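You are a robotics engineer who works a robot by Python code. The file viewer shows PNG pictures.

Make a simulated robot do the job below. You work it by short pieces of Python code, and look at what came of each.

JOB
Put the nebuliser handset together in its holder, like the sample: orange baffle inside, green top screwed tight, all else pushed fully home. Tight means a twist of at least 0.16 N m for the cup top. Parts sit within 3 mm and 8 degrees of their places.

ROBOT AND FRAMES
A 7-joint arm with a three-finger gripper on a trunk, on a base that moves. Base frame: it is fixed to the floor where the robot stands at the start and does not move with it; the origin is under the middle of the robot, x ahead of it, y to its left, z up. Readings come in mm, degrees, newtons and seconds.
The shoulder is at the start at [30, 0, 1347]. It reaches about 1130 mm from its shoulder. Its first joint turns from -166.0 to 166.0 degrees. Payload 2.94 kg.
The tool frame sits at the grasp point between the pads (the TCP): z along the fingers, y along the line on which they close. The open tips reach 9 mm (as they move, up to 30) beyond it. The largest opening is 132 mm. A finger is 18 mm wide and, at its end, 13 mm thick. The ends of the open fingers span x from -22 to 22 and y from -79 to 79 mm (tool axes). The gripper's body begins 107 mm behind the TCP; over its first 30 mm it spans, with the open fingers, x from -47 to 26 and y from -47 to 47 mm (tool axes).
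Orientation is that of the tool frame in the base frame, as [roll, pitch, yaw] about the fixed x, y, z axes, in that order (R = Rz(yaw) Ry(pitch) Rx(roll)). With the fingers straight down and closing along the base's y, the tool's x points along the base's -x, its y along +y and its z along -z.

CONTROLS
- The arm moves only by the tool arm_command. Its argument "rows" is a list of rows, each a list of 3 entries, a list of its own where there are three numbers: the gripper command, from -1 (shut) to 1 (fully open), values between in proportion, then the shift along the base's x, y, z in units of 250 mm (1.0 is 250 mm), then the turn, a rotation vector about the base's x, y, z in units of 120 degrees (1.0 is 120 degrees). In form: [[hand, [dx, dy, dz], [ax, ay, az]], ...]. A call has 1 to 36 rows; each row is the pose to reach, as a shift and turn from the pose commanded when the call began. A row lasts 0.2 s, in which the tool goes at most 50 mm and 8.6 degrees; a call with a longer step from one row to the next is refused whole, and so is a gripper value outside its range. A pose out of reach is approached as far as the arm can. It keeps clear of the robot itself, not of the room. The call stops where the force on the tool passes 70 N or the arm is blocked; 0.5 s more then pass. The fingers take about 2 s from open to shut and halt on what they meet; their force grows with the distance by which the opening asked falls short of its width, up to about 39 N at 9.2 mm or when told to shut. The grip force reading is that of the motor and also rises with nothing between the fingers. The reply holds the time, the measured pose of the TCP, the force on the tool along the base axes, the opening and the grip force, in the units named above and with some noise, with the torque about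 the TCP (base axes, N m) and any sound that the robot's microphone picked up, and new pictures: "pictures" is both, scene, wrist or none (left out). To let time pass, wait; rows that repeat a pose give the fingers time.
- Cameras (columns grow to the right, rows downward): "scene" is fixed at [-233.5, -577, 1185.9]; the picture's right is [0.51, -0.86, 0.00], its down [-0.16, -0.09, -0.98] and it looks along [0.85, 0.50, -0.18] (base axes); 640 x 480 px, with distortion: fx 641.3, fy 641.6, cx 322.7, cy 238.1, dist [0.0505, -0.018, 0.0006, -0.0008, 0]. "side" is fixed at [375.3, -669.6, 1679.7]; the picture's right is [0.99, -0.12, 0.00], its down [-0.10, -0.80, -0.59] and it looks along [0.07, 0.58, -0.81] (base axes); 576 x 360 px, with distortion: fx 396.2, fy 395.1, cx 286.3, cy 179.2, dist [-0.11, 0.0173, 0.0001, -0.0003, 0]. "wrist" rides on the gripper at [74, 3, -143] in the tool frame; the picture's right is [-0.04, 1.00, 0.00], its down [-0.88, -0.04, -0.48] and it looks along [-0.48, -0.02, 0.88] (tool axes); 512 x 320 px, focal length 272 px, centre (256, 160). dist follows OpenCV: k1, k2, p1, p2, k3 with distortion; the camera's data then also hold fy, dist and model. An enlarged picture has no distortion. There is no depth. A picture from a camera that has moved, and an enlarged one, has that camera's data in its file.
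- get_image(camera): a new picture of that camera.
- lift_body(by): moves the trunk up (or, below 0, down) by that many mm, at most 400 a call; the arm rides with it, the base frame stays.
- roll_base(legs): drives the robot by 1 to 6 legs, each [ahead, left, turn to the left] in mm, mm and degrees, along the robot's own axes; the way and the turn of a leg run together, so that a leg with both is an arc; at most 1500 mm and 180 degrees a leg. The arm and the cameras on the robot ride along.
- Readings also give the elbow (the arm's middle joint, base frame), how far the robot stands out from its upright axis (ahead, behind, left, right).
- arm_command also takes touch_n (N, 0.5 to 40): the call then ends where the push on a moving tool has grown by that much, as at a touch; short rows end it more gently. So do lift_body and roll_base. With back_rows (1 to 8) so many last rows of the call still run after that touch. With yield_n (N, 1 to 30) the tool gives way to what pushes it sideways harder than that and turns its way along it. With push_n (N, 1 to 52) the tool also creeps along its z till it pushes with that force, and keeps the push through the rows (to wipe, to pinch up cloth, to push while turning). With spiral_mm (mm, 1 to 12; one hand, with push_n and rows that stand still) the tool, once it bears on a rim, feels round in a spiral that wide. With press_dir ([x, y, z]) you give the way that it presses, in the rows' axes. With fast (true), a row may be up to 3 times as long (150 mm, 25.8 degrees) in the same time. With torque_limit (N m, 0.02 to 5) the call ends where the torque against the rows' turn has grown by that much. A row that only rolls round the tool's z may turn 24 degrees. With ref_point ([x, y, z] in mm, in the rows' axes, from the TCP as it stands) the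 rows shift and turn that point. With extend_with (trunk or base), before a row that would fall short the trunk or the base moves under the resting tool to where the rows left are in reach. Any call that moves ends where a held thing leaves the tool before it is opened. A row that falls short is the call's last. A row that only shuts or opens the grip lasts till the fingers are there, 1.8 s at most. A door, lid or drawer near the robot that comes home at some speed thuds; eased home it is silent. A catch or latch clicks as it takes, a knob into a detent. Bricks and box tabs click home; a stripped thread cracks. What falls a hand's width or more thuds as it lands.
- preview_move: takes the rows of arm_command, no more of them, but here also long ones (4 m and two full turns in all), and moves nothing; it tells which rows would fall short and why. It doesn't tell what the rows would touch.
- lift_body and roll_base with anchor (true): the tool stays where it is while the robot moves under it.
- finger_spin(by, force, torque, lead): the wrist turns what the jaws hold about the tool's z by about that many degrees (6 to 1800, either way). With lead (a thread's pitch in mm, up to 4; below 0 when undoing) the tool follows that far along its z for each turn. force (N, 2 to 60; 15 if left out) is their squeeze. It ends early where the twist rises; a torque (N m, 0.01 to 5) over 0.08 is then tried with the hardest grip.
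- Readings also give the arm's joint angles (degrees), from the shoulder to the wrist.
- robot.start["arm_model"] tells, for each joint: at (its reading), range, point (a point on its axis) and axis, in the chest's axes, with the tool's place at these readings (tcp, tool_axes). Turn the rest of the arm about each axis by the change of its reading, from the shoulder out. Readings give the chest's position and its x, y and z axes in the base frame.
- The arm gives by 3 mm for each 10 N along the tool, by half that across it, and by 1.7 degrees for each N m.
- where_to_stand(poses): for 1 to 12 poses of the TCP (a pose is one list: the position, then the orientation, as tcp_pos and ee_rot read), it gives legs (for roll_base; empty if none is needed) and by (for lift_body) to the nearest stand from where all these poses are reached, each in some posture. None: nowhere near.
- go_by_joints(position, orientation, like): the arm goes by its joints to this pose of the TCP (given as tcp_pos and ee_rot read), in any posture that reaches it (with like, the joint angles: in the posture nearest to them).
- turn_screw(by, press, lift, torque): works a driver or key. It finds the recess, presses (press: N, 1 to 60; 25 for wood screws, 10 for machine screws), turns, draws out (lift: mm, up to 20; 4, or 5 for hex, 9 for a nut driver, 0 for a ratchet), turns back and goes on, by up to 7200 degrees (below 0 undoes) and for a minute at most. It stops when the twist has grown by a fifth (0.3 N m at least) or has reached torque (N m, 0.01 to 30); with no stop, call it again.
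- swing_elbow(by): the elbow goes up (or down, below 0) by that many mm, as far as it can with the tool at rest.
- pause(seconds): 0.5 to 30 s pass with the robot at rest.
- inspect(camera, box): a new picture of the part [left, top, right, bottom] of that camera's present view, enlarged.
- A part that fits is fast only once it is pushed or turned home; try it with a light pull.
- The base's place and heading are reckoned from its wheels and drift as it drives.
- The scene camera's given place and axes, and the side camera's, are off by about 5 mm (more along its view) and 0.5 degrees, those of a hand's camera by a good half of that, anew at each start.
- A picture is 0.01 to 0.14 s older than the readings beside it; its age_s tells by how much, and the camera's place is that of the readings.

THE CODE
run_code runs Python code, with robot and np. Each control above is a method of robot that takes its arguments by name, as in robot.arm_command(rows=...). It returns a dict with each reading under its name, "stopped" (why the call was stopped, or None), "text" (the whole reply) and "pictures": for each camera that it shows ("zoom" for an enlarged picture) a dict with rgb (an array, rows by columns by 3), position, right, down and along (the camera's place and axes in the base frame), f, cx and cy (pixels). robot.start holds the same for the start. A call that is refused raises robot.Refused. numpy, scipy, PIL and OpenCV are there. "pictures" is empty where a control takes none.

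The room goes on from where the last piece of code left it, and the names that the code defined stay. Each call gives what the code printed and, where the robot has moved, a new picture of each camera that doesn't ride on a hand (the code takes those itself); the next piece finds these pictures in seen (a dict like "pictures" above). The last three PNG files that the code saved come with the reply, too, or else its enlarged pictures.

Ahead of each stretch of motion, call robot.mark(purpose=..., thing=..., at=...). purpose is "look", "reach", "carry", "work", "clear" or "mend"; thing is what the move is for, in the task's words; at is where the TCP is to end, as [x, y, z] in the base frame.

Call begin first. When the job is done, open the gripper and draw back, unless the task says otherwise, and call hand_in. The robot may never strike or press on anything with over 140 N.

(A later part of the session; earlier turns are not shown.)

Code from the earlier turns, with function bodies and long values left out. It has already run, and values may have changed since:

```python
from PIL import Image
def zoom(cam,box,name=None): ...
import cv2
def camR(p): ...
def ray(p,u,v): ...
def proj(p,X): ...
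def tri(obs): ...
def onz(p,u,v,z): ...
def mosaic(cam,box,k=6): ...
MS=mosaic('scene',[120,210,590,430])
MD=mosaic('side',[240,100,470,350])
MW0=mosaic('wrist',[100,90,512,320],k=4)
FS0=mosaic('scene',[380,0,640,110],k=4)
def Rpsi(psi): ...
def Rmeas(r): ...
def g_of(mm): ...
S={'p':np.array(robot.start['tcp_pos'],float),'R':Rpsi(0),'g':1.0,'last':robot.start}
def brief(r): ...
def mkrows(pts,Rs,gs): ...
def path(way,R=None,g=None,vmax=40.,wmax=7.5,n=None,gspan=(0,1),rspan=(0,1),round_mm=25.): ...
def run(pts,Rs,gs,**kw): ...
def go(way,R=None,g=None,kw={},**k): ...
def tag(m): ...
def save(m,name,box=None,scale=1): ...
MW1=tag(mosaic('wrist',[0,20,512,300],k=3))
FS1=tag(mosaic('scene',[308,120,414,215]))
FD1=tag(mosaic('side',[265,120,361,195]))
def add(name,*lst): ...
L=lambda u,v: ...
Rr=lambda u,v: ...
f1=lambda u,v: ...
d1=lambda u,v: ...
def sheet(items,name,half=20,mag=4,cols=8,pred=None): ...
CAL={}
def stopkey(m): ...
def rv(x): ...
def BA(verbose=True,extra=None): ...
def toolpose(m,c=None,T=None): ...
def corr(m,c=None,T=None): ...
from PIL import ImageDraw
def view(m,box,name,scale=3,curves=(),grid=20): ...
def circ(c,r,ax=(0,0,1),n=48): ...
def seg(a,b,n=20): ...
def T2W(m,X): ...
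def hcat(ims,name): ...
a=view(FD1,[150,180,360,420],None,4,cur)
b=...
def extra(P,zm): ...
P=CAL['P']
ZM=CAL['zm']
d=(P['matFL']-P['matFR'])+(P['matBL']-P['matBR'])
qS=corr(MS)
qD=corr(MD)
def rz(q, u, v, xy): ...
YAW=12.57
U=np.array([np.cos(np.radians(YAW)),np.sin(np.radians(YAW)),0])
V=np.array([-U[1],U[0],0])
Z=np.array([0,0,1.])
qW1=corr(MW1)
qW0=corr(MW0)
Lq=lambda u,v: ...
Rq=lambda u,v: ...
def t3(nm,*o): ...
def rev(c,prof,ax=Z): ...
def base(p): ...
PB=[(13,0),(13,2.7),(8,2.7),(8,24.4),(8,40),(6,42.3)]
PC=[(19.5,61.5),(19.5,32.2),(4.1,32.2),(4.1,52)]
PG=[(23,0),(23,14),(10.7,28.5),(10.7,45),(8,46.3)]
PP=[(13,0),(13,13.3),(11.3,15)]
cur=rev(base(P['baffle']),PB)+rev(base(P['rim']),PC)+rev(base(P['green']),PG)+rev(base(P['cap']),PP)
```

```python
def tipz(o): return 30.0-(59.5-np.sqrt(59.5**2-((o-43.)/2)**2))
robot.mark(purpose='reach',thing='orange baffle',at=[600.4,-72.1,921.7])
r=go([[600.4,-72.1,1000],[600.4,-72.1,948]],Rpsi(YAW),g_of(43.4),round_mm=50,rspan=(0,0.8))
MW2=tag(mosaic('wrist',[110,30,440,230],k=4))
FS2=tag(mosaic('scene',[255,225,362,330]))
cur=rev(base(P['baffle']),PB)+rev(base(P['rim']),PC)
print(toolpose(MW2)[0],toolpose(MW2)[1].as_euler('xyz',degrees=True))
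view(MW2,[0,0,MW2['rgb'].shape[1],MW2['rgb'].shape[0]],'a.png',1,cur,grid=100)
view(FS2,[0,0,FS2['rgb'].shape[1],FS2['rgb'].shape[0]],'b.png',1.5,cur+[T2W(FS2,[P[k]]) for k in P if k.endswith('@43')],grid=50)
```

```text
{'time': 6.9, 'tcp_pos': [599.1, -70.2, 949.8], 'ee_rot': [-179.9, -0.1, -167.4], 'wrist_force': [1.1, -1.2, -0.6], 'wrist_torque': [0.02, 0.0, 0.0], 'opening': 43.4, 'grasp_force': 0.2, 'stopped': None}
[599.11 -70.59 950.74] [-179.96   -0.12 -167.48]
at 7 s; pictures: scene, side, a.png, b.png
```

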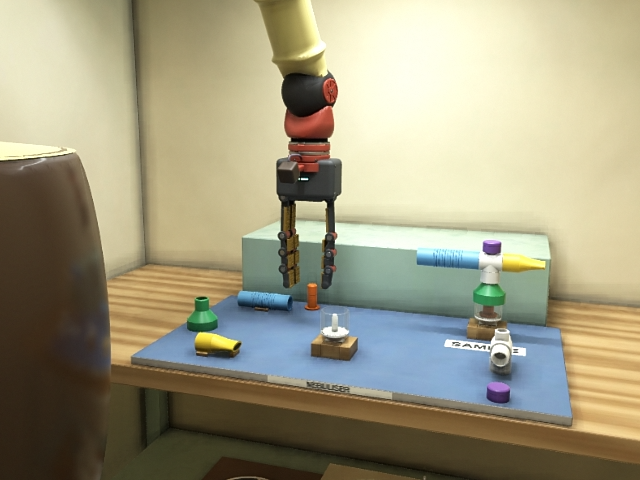

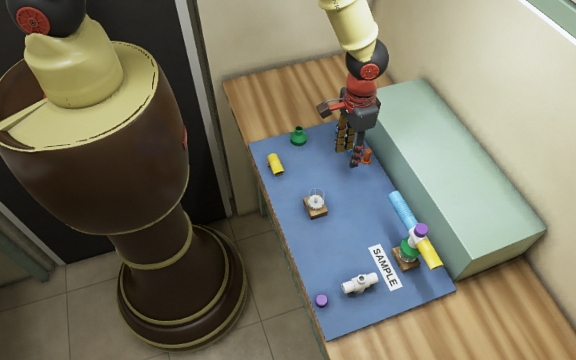

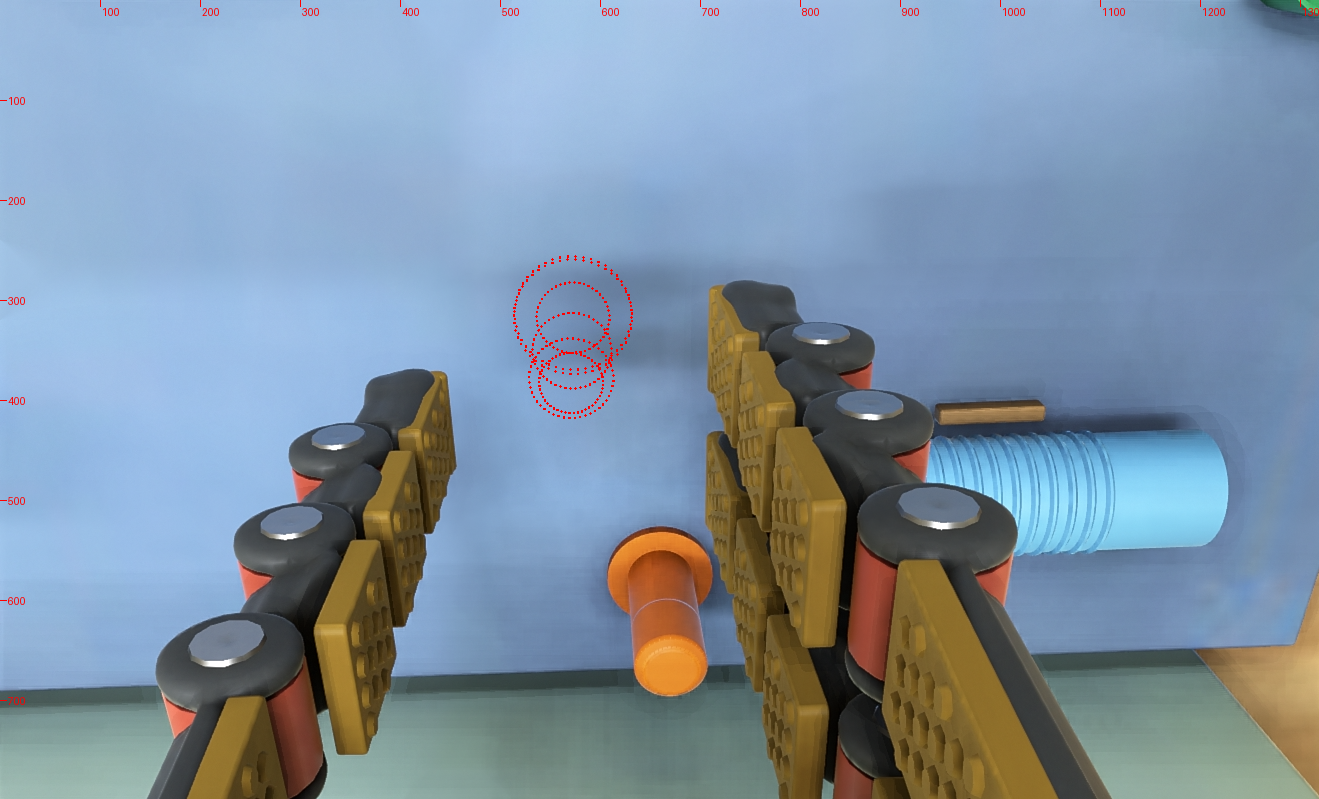

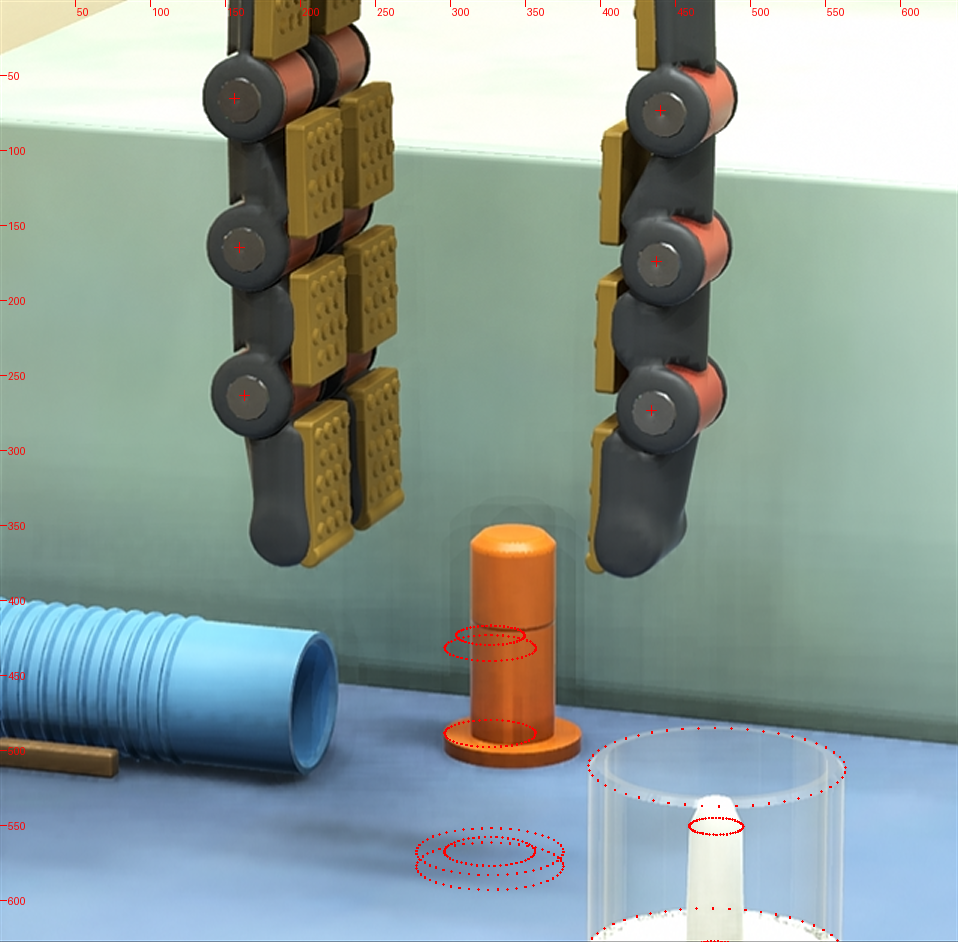

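```python
print(S['last']['text'])
FD2=tag(mosaic('side',[320,110,416,180]))
qW2=corr(MW2);qS2=corr(FS2);qD2=corr(FD2)
Bn=t3('baffle top',(qW2,671,671),(qS2,513/1.5,533/1.5))
print('flange centre on mat',onz(qW2,660,577,ZM+3.1),onz(qS2,512/1.5,740/1.5,ZM+3.1))
cur=rev(base(Bn),PB)
view(FD2,[0,0,FD2['rgb'].shape[1],FD2['rgb'].shape[0]],'a.png',2,cur,grid=50)
a=robot.start['pictures']['scene']['rgb'].astype(float);b=robot.get_image(camera='scene')['pictures']['scene']['rgb'].astype(float)
Image.fromarray(np.clip(np.abs(a-b)*3,0,255).astype(np.uint8)[200:440,100:600]).resize((1500,720)).save('b.png')
view(MW2,[560,480,800,740],'c.png',3,cur)
```

```text
time: 6.9
tcp_pos: [599.1, -70.2, 949.8]
ee_rot: [-179.9, -0.1, -167.4]
wrist_force: [1.1, -1.2, -0.6]
wrist_torque: [0.02, 0.0, 0.0]
opening: 43.4
grasp_force: 0.2
joint angles: [7.2, 34.8, 33.3, 86.1, 0.1, 25.6, -19.8]
elbow: [379.4, -44.4, 1577.2]
joints allow a turn about the tool's z of: [190.0, -150.0]
trunk travel left (down, up): [-411.0, 129.0]
robot x, y, heading: [2.2, -3.3, 0.1]
stands out: [656.0, 270.0, 270.0, 270.0]
chest position: [6.7, -0.6, 1345.6]
chest axes: [[1.0, 0.0, -0.0055], [0.0, 1.0, -0.0003], [0.0055, 0.0003, 1.0]]
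baffle top [662.39 -39.16 903.  ] h 41.6 [0.2, 0.2]
flange centre on mat [661.78 -39.16 864.46] [657.48 -42.22 864.46]
at 7 s; pictures: a.png, b.png, c.png
```

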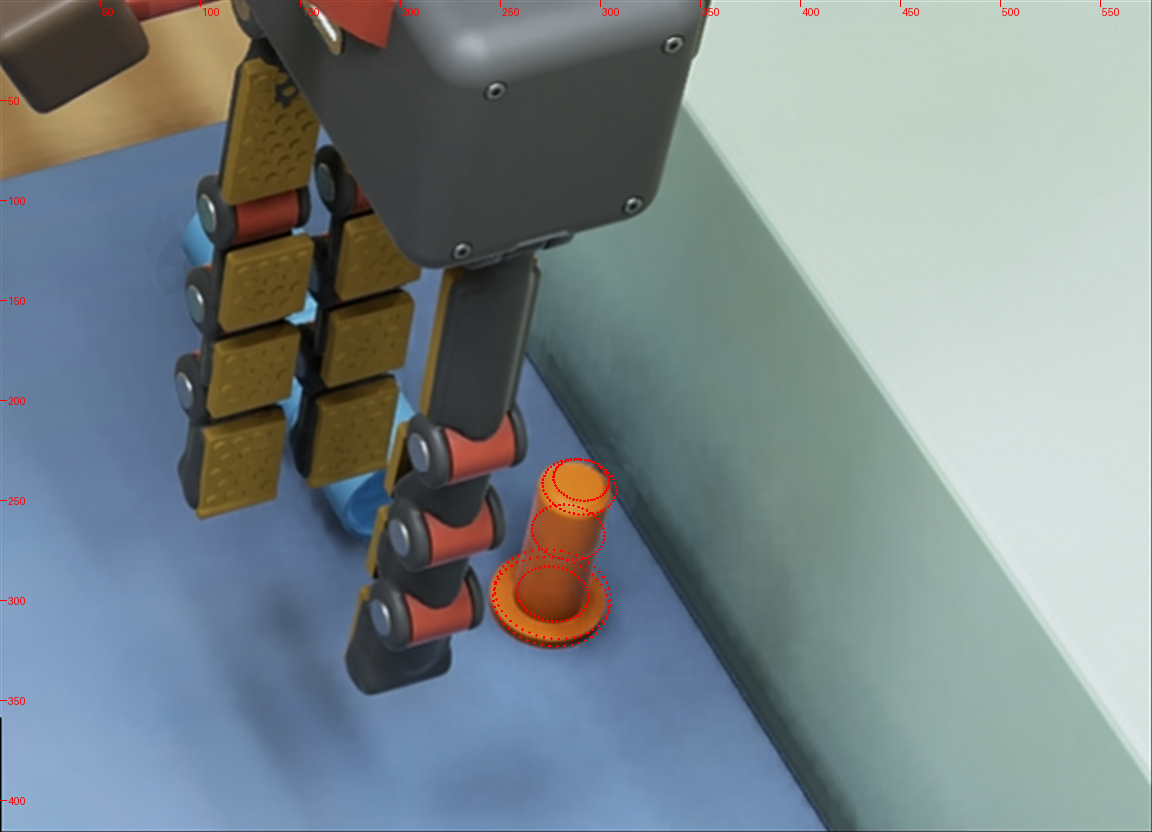

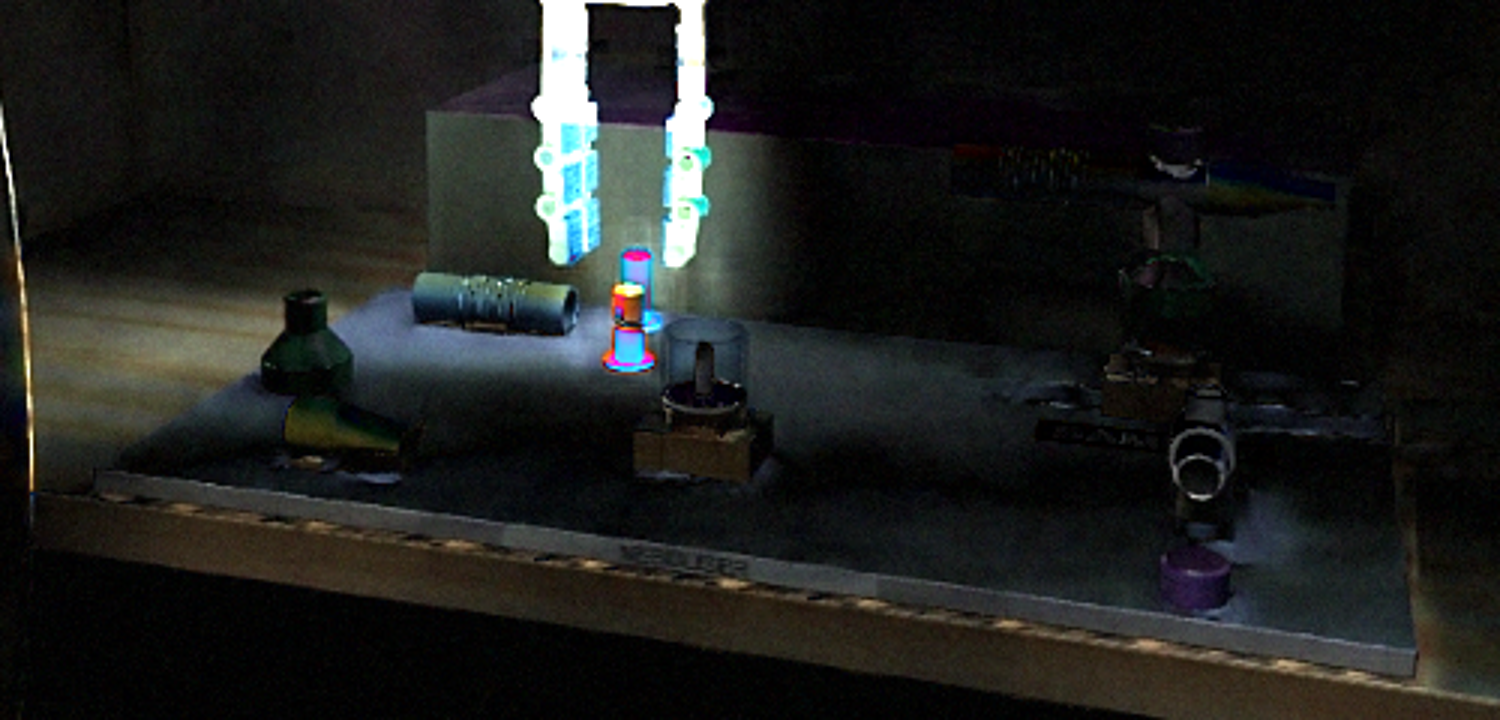

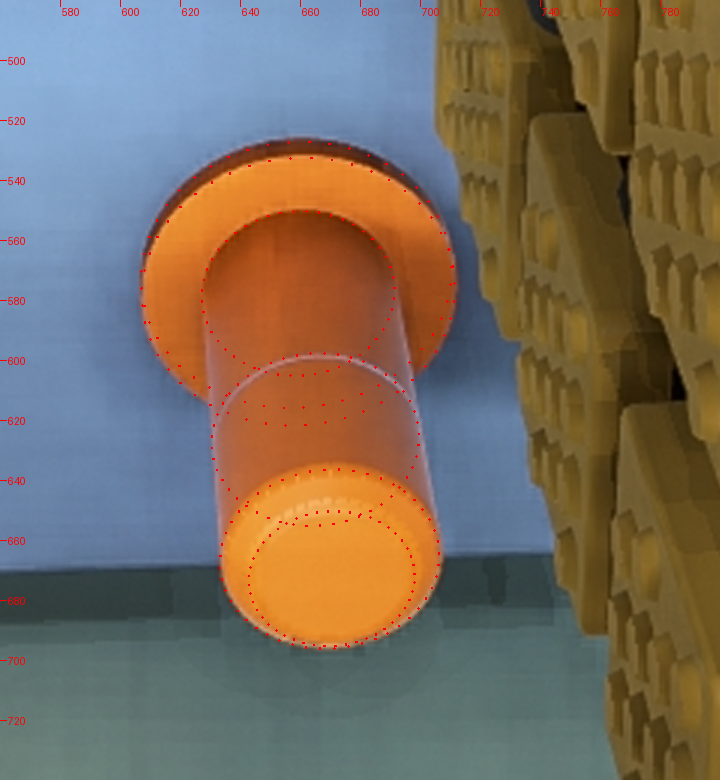

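```python
o,d=ray(qS,731,0+400)
bx=robot.start['pictures']['scene']
view(MS,[680,80,900,260],'a.png',3,grid=20)
print('box TR',t3('boxTR',Rq(975,197),(qW0,738,812)))
print('matback u',P['matBL']@U,P['matBR']@U,'baffle u,v',Bn@U,Bn@V)
X=t3('box TL',(qW1,1408,688),(qS,729,171));print(X@U)
for uv in[(100,688),(500,673),(1150,652)]: print('edge',onz(qW2,*uv,ZM+.4)@U)
add('t:J1@43',(FS2,239/1.5,100/1.5),(MW2,939,508),(FD2,207/2,211/2))
add('t:J2@43',(FS2,243/1.5,248/1.5),(MW2,870,403),(FD2,196/2,300/2))
add('t:J3@43',(FS2,247/1.5,395/1.5),(MW2,821,332),(FD2,184/2,386/2))
add('t:K1@43',(FS2,664/1.5,113/1.5),(MW2,226,641),(FD2,418/2,453/2))
add('t:K2@43',(FS2,659/1.5,264/1.5),(MW2,292,521),(FD2,399/2,535/2))
add('t:K3@43',(FS2,654/1.5,412/1.5),(MW2,338,435),(FD2,381/2,613/2))
add('baffle2',(MW2,671,671),(FS2,513/1.5,533/1.5),(FD2,578/2,480/2))
add('matBL',(MW2,1296,644))
BA(extra=extra);P=CAL['P'];print(toolpose(MW2)[0])
```

```text
boxTR [ 745.27 -400.09  973.52] h 112.2 [1.8, 1.8]
box TR [ 745.27 -400.09  973.52]
matback u 665.3170525465671 665.764329800121 baffle u,v 637.9947861515676 -182.3777298928185
box TL [667.91 110.49 965.28] h 103.9 [0.6, 0.6]
675.9521485080605
edge 667.8277441104734
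edge 667.092673041717
edge 667.0037228442314
rms 0.6383420061477646 zmat 861.8821207766847 0.7105370011677145
   matBL side [ 0.14 -2.75] [ 0.07 -1.41]
   hFR side [-0.2   1.98] [-0.08  0.81]
   cap wrist [1.55 1.17] [0.78 0.59]
   scap wrist [-0.92  2.31] [-0.51  1.27]
   t:J3@43 side [0.5  1.69] [0.16 0.54]
   t:K2@43 side [ 0.15 -1.99] [ 0.04 -0.58]
   t:K3@43 side [-0.23 -1.74] [-0.07 -0.53]
   matBL wrist [-2.41 -0.25] [-0.75 -0.08]
scene [ 3.26  0.43  1.94 -0.59  0.32 -0.32 -0.06] [2.03 1.24 1.   0.04 0.07 0.07 0.23]
side [ 3.1   0.66 -0.72  0.17  0.47  0.03 -0.22] [1.12 1.76 2.2  0.07 0.1  0.09 0.28]
wrist [-1.68  0.22 -0.98 -0.04  0.1  -0.24 -0.33] [0.33 0.22 0.6  0.07 0.09 0.1  0.16]
N [ 0.37 -0.06 -0.33 -0.02  0.01  0.04]
Ttop [ 560.34 -382.61  915.86] [0.69 0.55 0.71]
baffle [599.88 -72.05 904.21] [0.72 0.63 0.77]
baffle2 [661.14 -39.5  903.9 ] [0.59 0.5  0.77]
cap [ 476.73 -402.7   876.86] [0.73 0.55 0.75]
green [491.88  54.31 908.11] [0.6  0.69 0.75]
hBR [ 527.89 -193.91  880.73] [0.61 0.46 0.75]
hFL [ 474.86 -150.09  880.73] [0.56 0.45 0.74]
hFR [ 486.43 -203.18  880.85] [0.59 0.44 0.74]
hFRb [ 487.14 -202.65  862.19] [0.59 0.45 0.73]
labBL [ 634.15 -285.49  862.14] [0.75 0.58 0.74]
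labBR [ 658.11 -392.54  862.26] [0.84 0.65 0.74]
labFL [ 605.24 -291.97  862.22] [0.72 0.55 0.74]
labFR [ 629.07 -398.88  862.16] [0.81 0.64 0.74]
matBL [653.2  126.99 861.99] [0.7  0.79 0.75]
matBR [ 774.39 -417.    861.93] [1.01 0.79 0.76]
matFL [353.08  59.67 861.68] [0.73 0.86 0.73]
matFR [ 474.71 -483.98  861.56] [0.82 0.66 0.73]
rim [ 501.7  -171.89  923.27] [0.61 0.48 0.71]
scap [ 679.23 -331.57 1004.82] [0.74 0.61 0.7 ]
t:J1@43 [ 22.95  35.85 -51.61] [0.26 0.18 0.51]
t:J2@132 [ 22.81  79.6  -46.29] [0.32 0.38 0.53]
t:J2@43 [ 23.06  35.22 -25.72] [0.26 0.18 0.51]
t:J3@132 [ 22.65  78.87 -20.03] [0.3  0.33 0.48]
t:J3@43 [23.17 34.54  0.08] [0.26 0.17 0.48]
t:K1@43 [ 10.16 -35.86 -51.6 ] [0.27 0.17 0.5 ]
t:K2@43 [ 10.15 -35.2  -25.55] [0.27 0.17 0.51]
t:K3@43 [ 10.22 -34.55   0.37] [0.28 0.18 0.51]
[599.09 -70.56 950.09]
at 7 s; pictures: a.png
```

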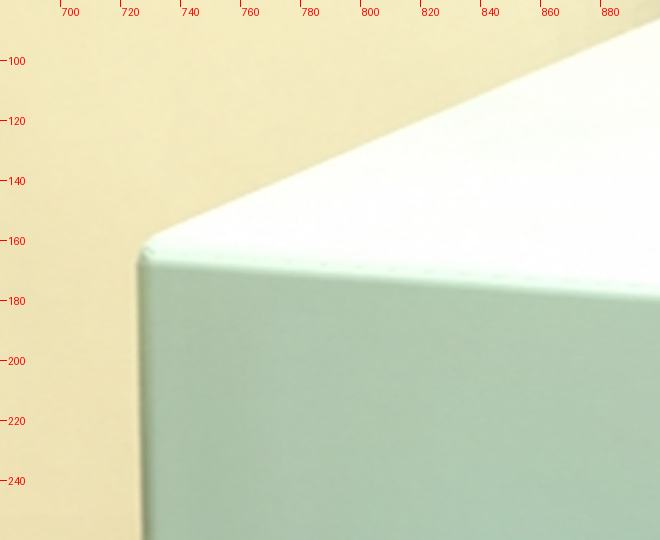

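```python
ZM=CAL['zm']
def est():
    w=robot.get_image(camera='wrist')['pictures']['wrist'];w['cam']='wrist';tag(w)
    t,R=toolpose(w);S['p']=np.array(t);S['R']=R
    print('est',t,'tilt(x,y)',np.degrees(np.cross([0,0,-1],R.apply([0,0,1])))[:2],'psi',round(np.degrees(np.arctan2(-R.apply([0,1,0])[0],R.apply([0,1,0])[1])),2));return w
S['p'],S['R']=toolpose(MW2)
B2=P['baffle2']
tgt=np.array([B2[0],B2[1],922.2])-0.4*V
robot.mark(purpose='reach',thing='orange baffle',at=list(tgt))
r=go([[tgt[0],tgt[1],952],tgt],Rpsi(YAW),g_of(34),round_mm=15,n=10,gspan=(0,0.6))
w=est()
MW3=tag(mosaic('wrist',[200,80,310,190],k=5))
FS3=tag(mosaic('scene',[260,240,367,320]))
cur=rev(base(B2),[(13,0),(13,2.5),(8,2.5),(8,39.7),(6,42)])
ax=[(T2W(MW3,seg([0,0,0],[0,0,60])),'cyan')]
hcat([view(MW3,[0,0,MW3['rgb'].shape[1],MW3['rgb'].shape[0]],None,1.5,cur+ax,grid=100),view(FS3,[150,0,500,480],None,1.7,cur+ax,grid=50)],'a.png')
```

```text
{'time': 9.2, 'tcp_pos': [661.8, -39.3, 921.1], 'ee_rot': [-180.0, 0.0, -167.4], 'wrist_force': [-0.1, -0.3, -1.0], 'wrist_torque': [0.01, -0.03, -0.01], 'opening': 34.3, 'grasp_force': 0.0, 'stopped': None}
est [661.83 -39.58 920.51] tilt(x,y) [ 0.03 -0.04] psi 12.54
at 9 s; pictures: scene, side, a.png
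```

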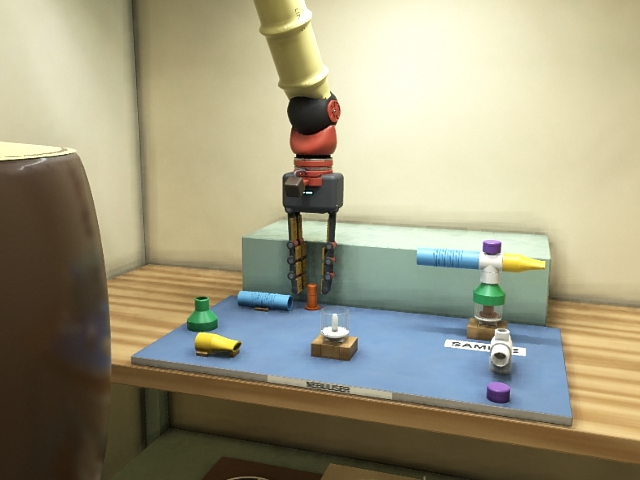

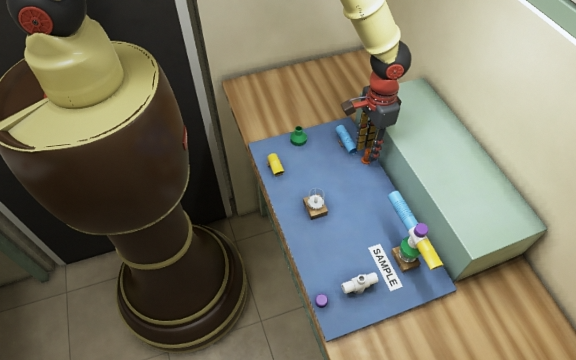

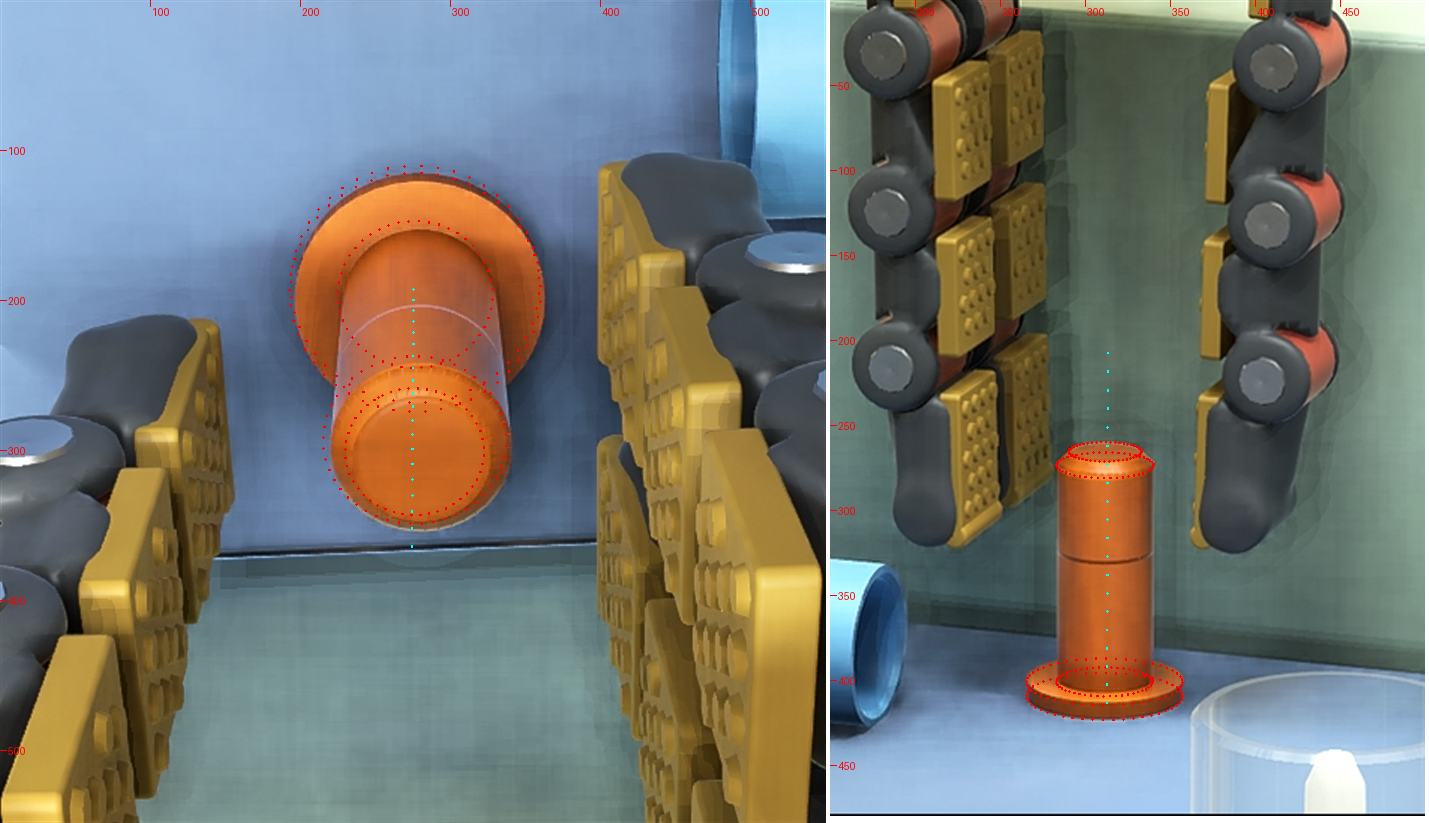

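```python
p=S['p']+[0,0,1.4]
r=run([p]*4,[Rpsi(YAW)]*4,[g_of(24),g_of(14),g_of(10),g_of(10)])
w=est()
MW4=tag(mosaic('wrist',[200,80,310,190],k=5))
FS4=tag(mosaic('scene',[260,240,367,320]))
ax=[(T2W(MW4,seg([0,0,0],[0,0,60])),'cyan')]
hcat([view(MW4,[0,0,MW4['rgb'].shape[1],MW4['rgb'].shape[0]],None,1.5,cur+ax,grid=100),view(FS4,[150,0,500,480],None,1.7,cur+ax,grid=50)],'a.png')
```

```text
{'time': 11.1, 'tcp_pos': [660.2, -40.7, 923.0], 'ee_rot': [-180.0, -0.1, -167.5], 'wrist_force': [0.4, 0.4, -0.1], 'wrist_torque': [0.0, 0.0, 0.02], 'opening': 14.4, 'grasp_force': 13.2, 'stopped': None}
est [661.25 -40.56 922.91] tilt(x,y) [0.01 0.12] psi 12.45
at 11 s; pictures: scene, side, a.png
```

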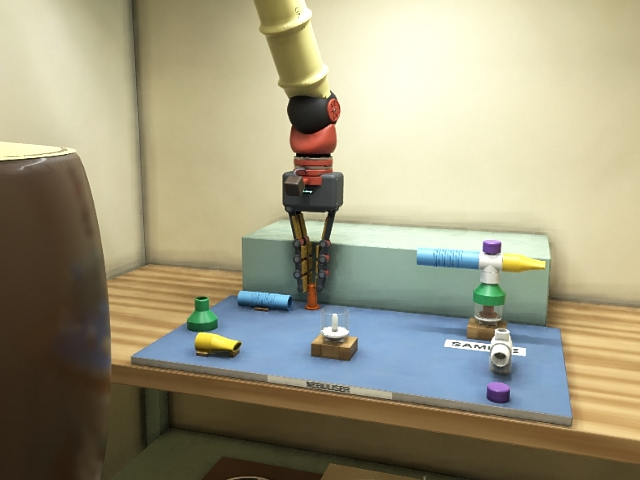

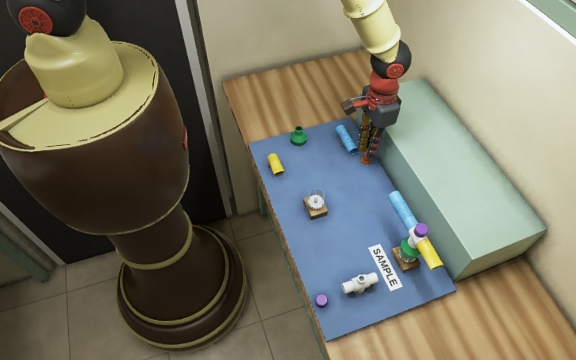

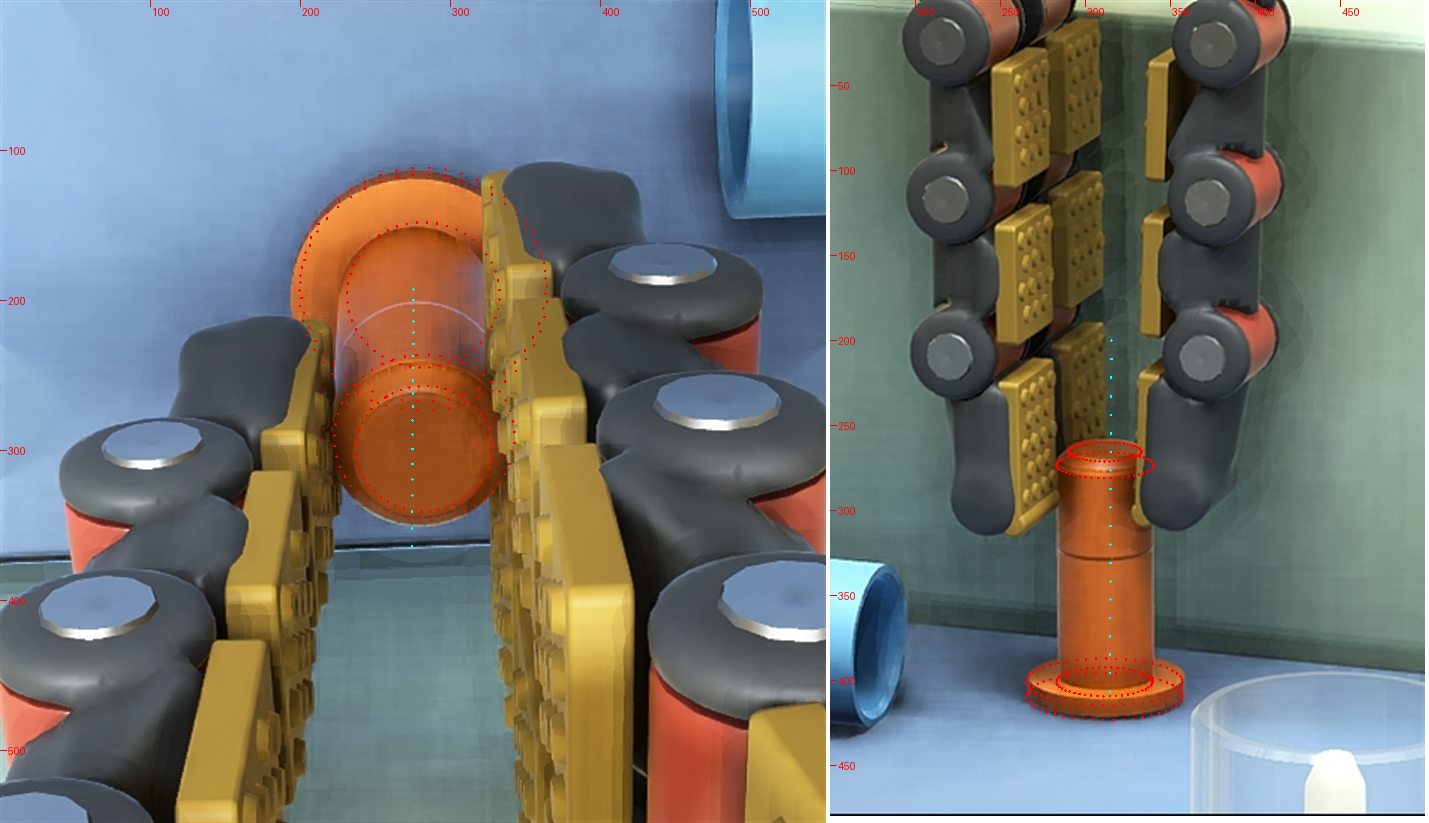

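```python
CUP=P['rim'].copy()
p0=S['p'].copy()
tgt=np.array([CUP[0],CUP[1],985.0])-0.5*U-0.3*V
robot.mark(purpose='carry',thing='orange baffle',at=[CUP[0],CUP[1],954.5])
r=go([[p0[0]-4,p0[1]-2,1000],[tgt[0],tgt[1],1004],tgt],Rpsi(YAW),round_mm=40,n=14)
w=est()
MW5=tag(mosaic('wrist',[200,60,310,170],k=5))
FS5=tag(mosaic('scene',[282,262,389,350]))
FD5=tag(mosaic('side',[270,160,366,220]))
cur=rev(base(CUP),[(19.5,61.4),(19.5,31.8),(4.1,31.8),(4.1,52)])
def tcirc(m,c,r,ax=(0,0,1)): return (T2W(m,circ(c,r,ax)),'cyan')
hb=[tcirc(MW5,[-0.5,0.3,60.6],13),tcirc(MW5,[-0.5,0.3,58.1],13),tcirc(MW5,[-0.5,0.3,58.1],8)]
def full(m): return [0,0,m['rgb'].shape[1],m['rgb'].shape[0]]
hcat([view(MW5,full(MW5),None,1.5,cur+hb,grid=100),view(FS5,[170,0,470,520],None,1.7,cur+hb,grid=50)],'a.png')
view(FD5,[150,0,420,350],'b.png',3,cur+hb,grid=50)
```

```text
{'time': 15.1, 'tcp_pos': [500.7, -170.8, 983.2], 'ee_rot': [179.9, 0.2, -167.1], 'wrist_force': [0.2, 0.5, 0.2], 'wrist_torque': [0.01, 0.0, 0.03], 'opening': 14.4, 'grasp_force': 12.2, 'stopped': None}
est [ 501.22 -171.34  983.44] tilt(x,y) [ 0.11 -0.22] psi 12.92
at 15 s; pictures: scene, side, a.png, b.png
```

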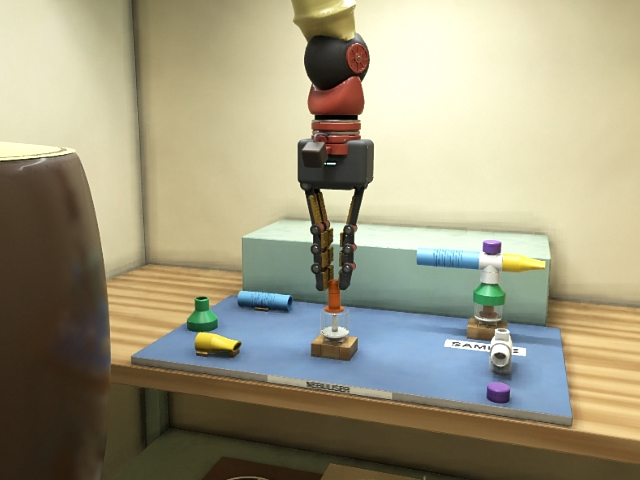

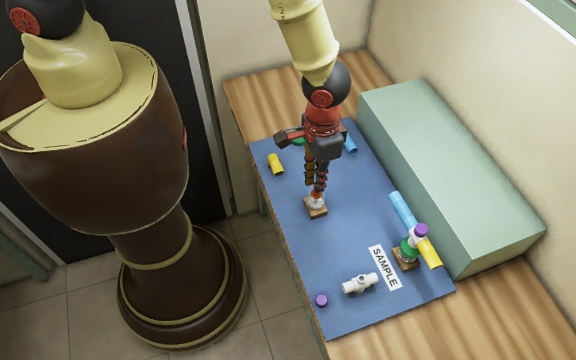

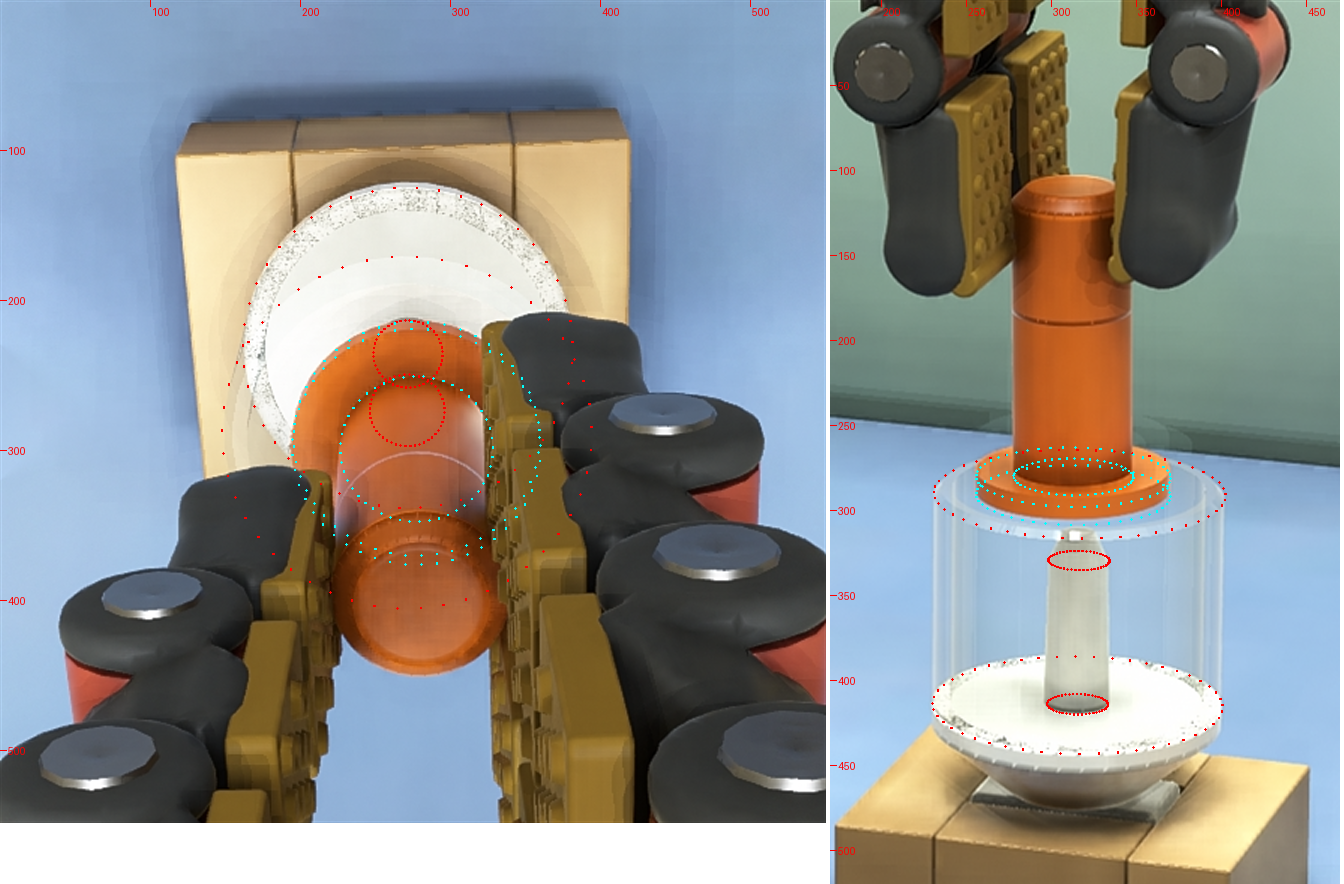

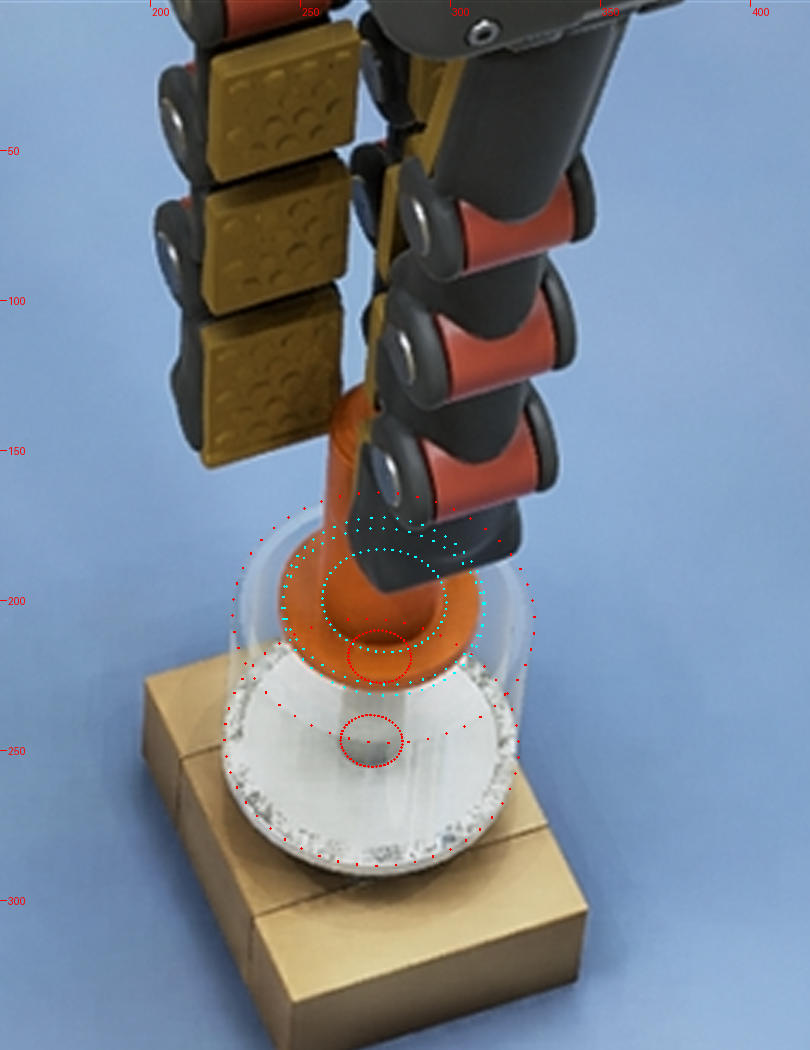

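```python
p0=S['p'].copy();c=np.array([0.4,-0.7,0])
zs=[1.5,4,8,13,18,23,26,28,29,30,31,31.8]
r=run([p0+c-[0,0,z] for z in zs],[S['R']]*len(zs),[S['g']]*len(zs),touch_n=6)
print(r['text'])
w=est()
FS6=tag(mosaic('scene',[282,275,389,355]))
view(FS6,[170,0,470,480],'a.png',2,cur,grid=50)
```

```text
{'time': 17.8, 'tcp_pos': [501.8, -173.2, 953.3], 'ee_rot': [179.9, 0.2, -167.1], 'wrist_force': [-1.1, 0.0, 5.0], 'wrist_torque': [0.07, 0.06, 0.02], 'opening': 14.4, 'grasp_force': 12.7, 'stopped': None}
time: 17.8
tcp_pos: [501.8, -173.2, 953.3]
ee_rot: [179.9, 0.2, -167.1]
wrist_force: [-1.1, 0.0, 5.0]
wrist_torque: [0.07, 0.06, 0.02]
opening: 14.4
grasp_force: 12.7
joint angles: [20.3, 27.0, 38.4, 95.4, 0.5, 18.8, -33.7]
elbow: [331.4, -112.6, 1602.0]
joints allow a turn about the tool's z of: [200.0, -140.0]
trunk travel left (down, up): [-411.0, 129.0]
robot x, y, heading: [2.2, -3.3, 0.1]
stands out: [563.0, 270.0, 270.0, 270.0]
chest position: [5.4, 0.1, 1347.6]
chest axes: [[1.0, 0.0, -0.0043], [0.0, 1.0, 0.0005], [0.0043, -0.0005, 1.0]]
est [ 501.33 -172.88  953.34] tilt(x,y) [ 0.03 -0.15] psi 12.91
at 18 s; pictures: scene, side, a.png
```

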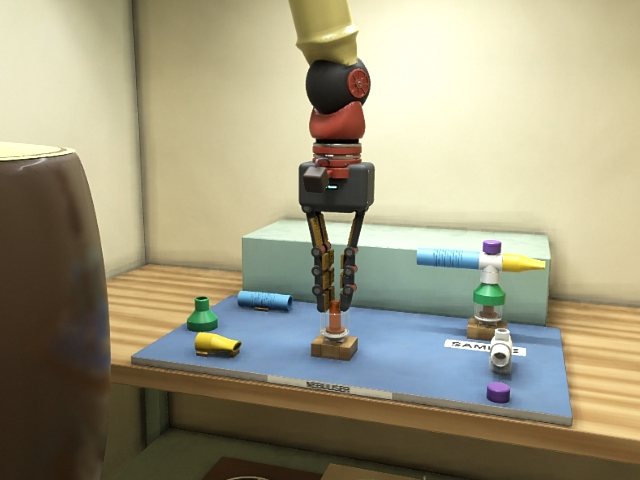

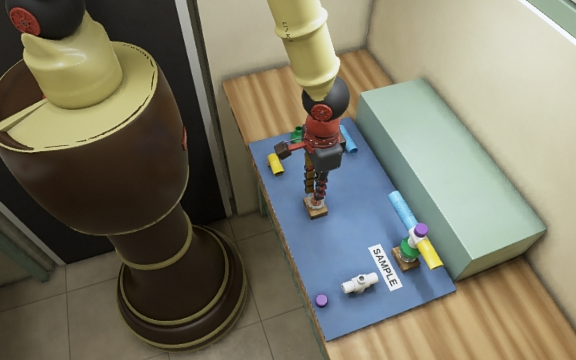

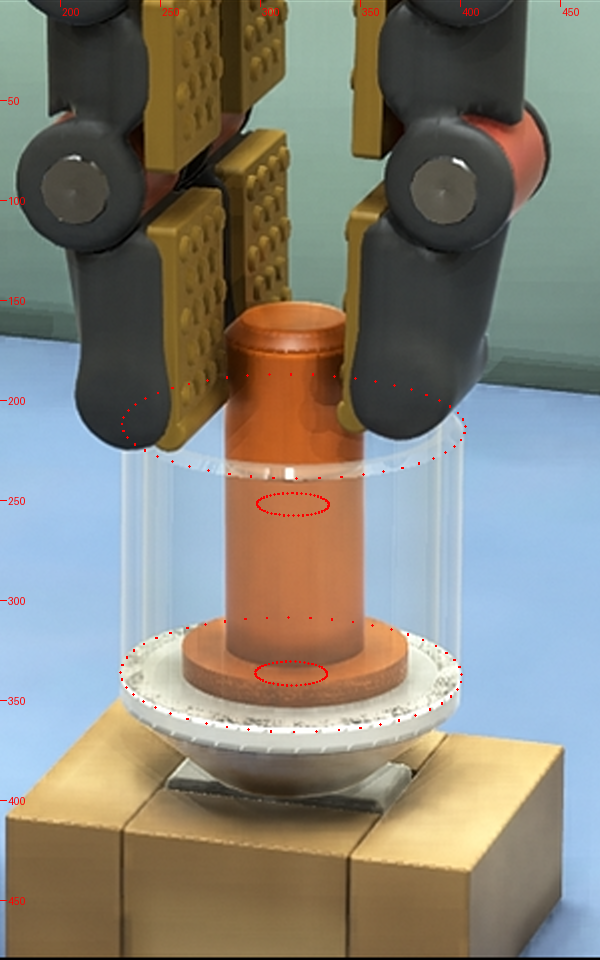

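```python
SC=P['scap']
def bcur(c,h): return [circ(base(c)+[0,0,h],13),circ(base(c)+[0,0,h+2.5],13),(circ(base(c)+[0,0,31.8],19.5),'cyan')]
hcat([view(FS6,[220,280,420,400],None,4,bcur(CUP,32.2)),view(MS,[2105,570,2305,690],None,4,bcur(SC,32.2))],'a.png')
```

```text
at 18 s; pictures: a.png
```

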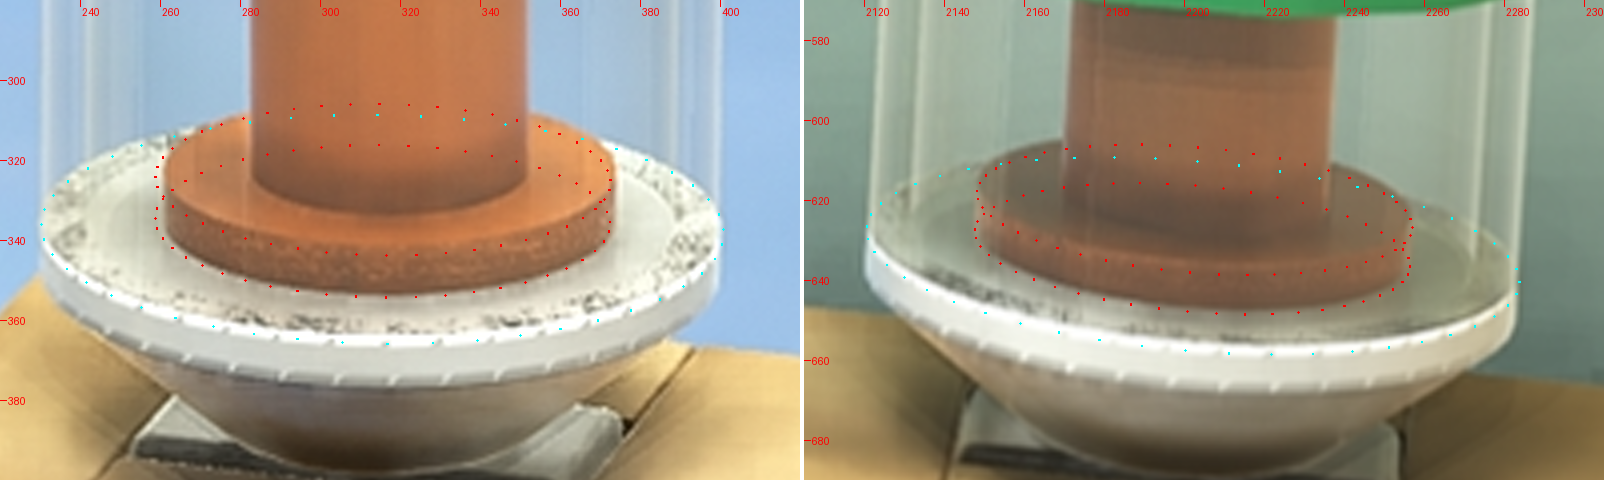

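```python
qS=corr(MS);qD=corr(MD);qW1=corr(MW1);qW0=corr(MW0)
PG=[(23,0),(23,13.7),(10.7,28.2),(10.7,44.6),(8,46.1)]
PP=[(13,0),(13,13.2),(11.2,15)]
def Tmodel(b,ax):
    b=np.array(b,float);c=b+[0,0,29.7]
    return rev(b,[(13.3,0),(13.3,15.5),(8.7,43),(8.7,53),(5.6,54)])+rev(c,[(13.3,16.3),(13.3,-16.3),(10.8,16.3),(10.8,-16.3),(10.6,35.3),(10.6,-35.3),(8.5,36.3),(8.5,-36.3)],ax)
def Bmodel(e,ax): return rev(e,[(13,0),(13,92),(11,0)],ax)
def Ymodel(e,ax): return rev(e,[(13,0),(13,24),(1,58)],ax)
sb=base(SC)
cur=rev(sb+[0,0,54.7],PG)+Tmodel(sb+[0,0,84.2],V)+rev(sb+[0,0,128],PP)+[(c,'blue') for c in Bmodel(sb+[0,0,113.9]+16.5*V,V)+Ymodel(sb+[0,0,113.9]-16.5*V,-V)]
view(MS,[1750,160,2570,620],'a.png',2,cur,grid=50)
ct=Tmodel(base(P['Ttop']),U)
hcat([view(MD,[590,1000,830,1150],None,4,ct),view(MW1,[350,240,480,430],None,4,ct)],'b.png')
Be=tri([(qS,1016,561),(qD,668,309),(qW1,1108,499)])[0];Yt=tri([(qS,701,819),(qD,240,435),(qW1,1139,102)])[0];print(Be,Yt)
cb=Bmodel(Be,V)+Ymodel(Yt+58*V,-V)
hcat([view(MW1,[1090,30,1310,540],None,2.5,cb),view(MS,[420,470,1060,900],None,1.7,cb,grid=50)],'c.png')
```

```text
[629.76 -15.42 875.1 ] [425.88 -63.23 875.27]
at 18 s; pictures: a.png, b.png, c.png
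```

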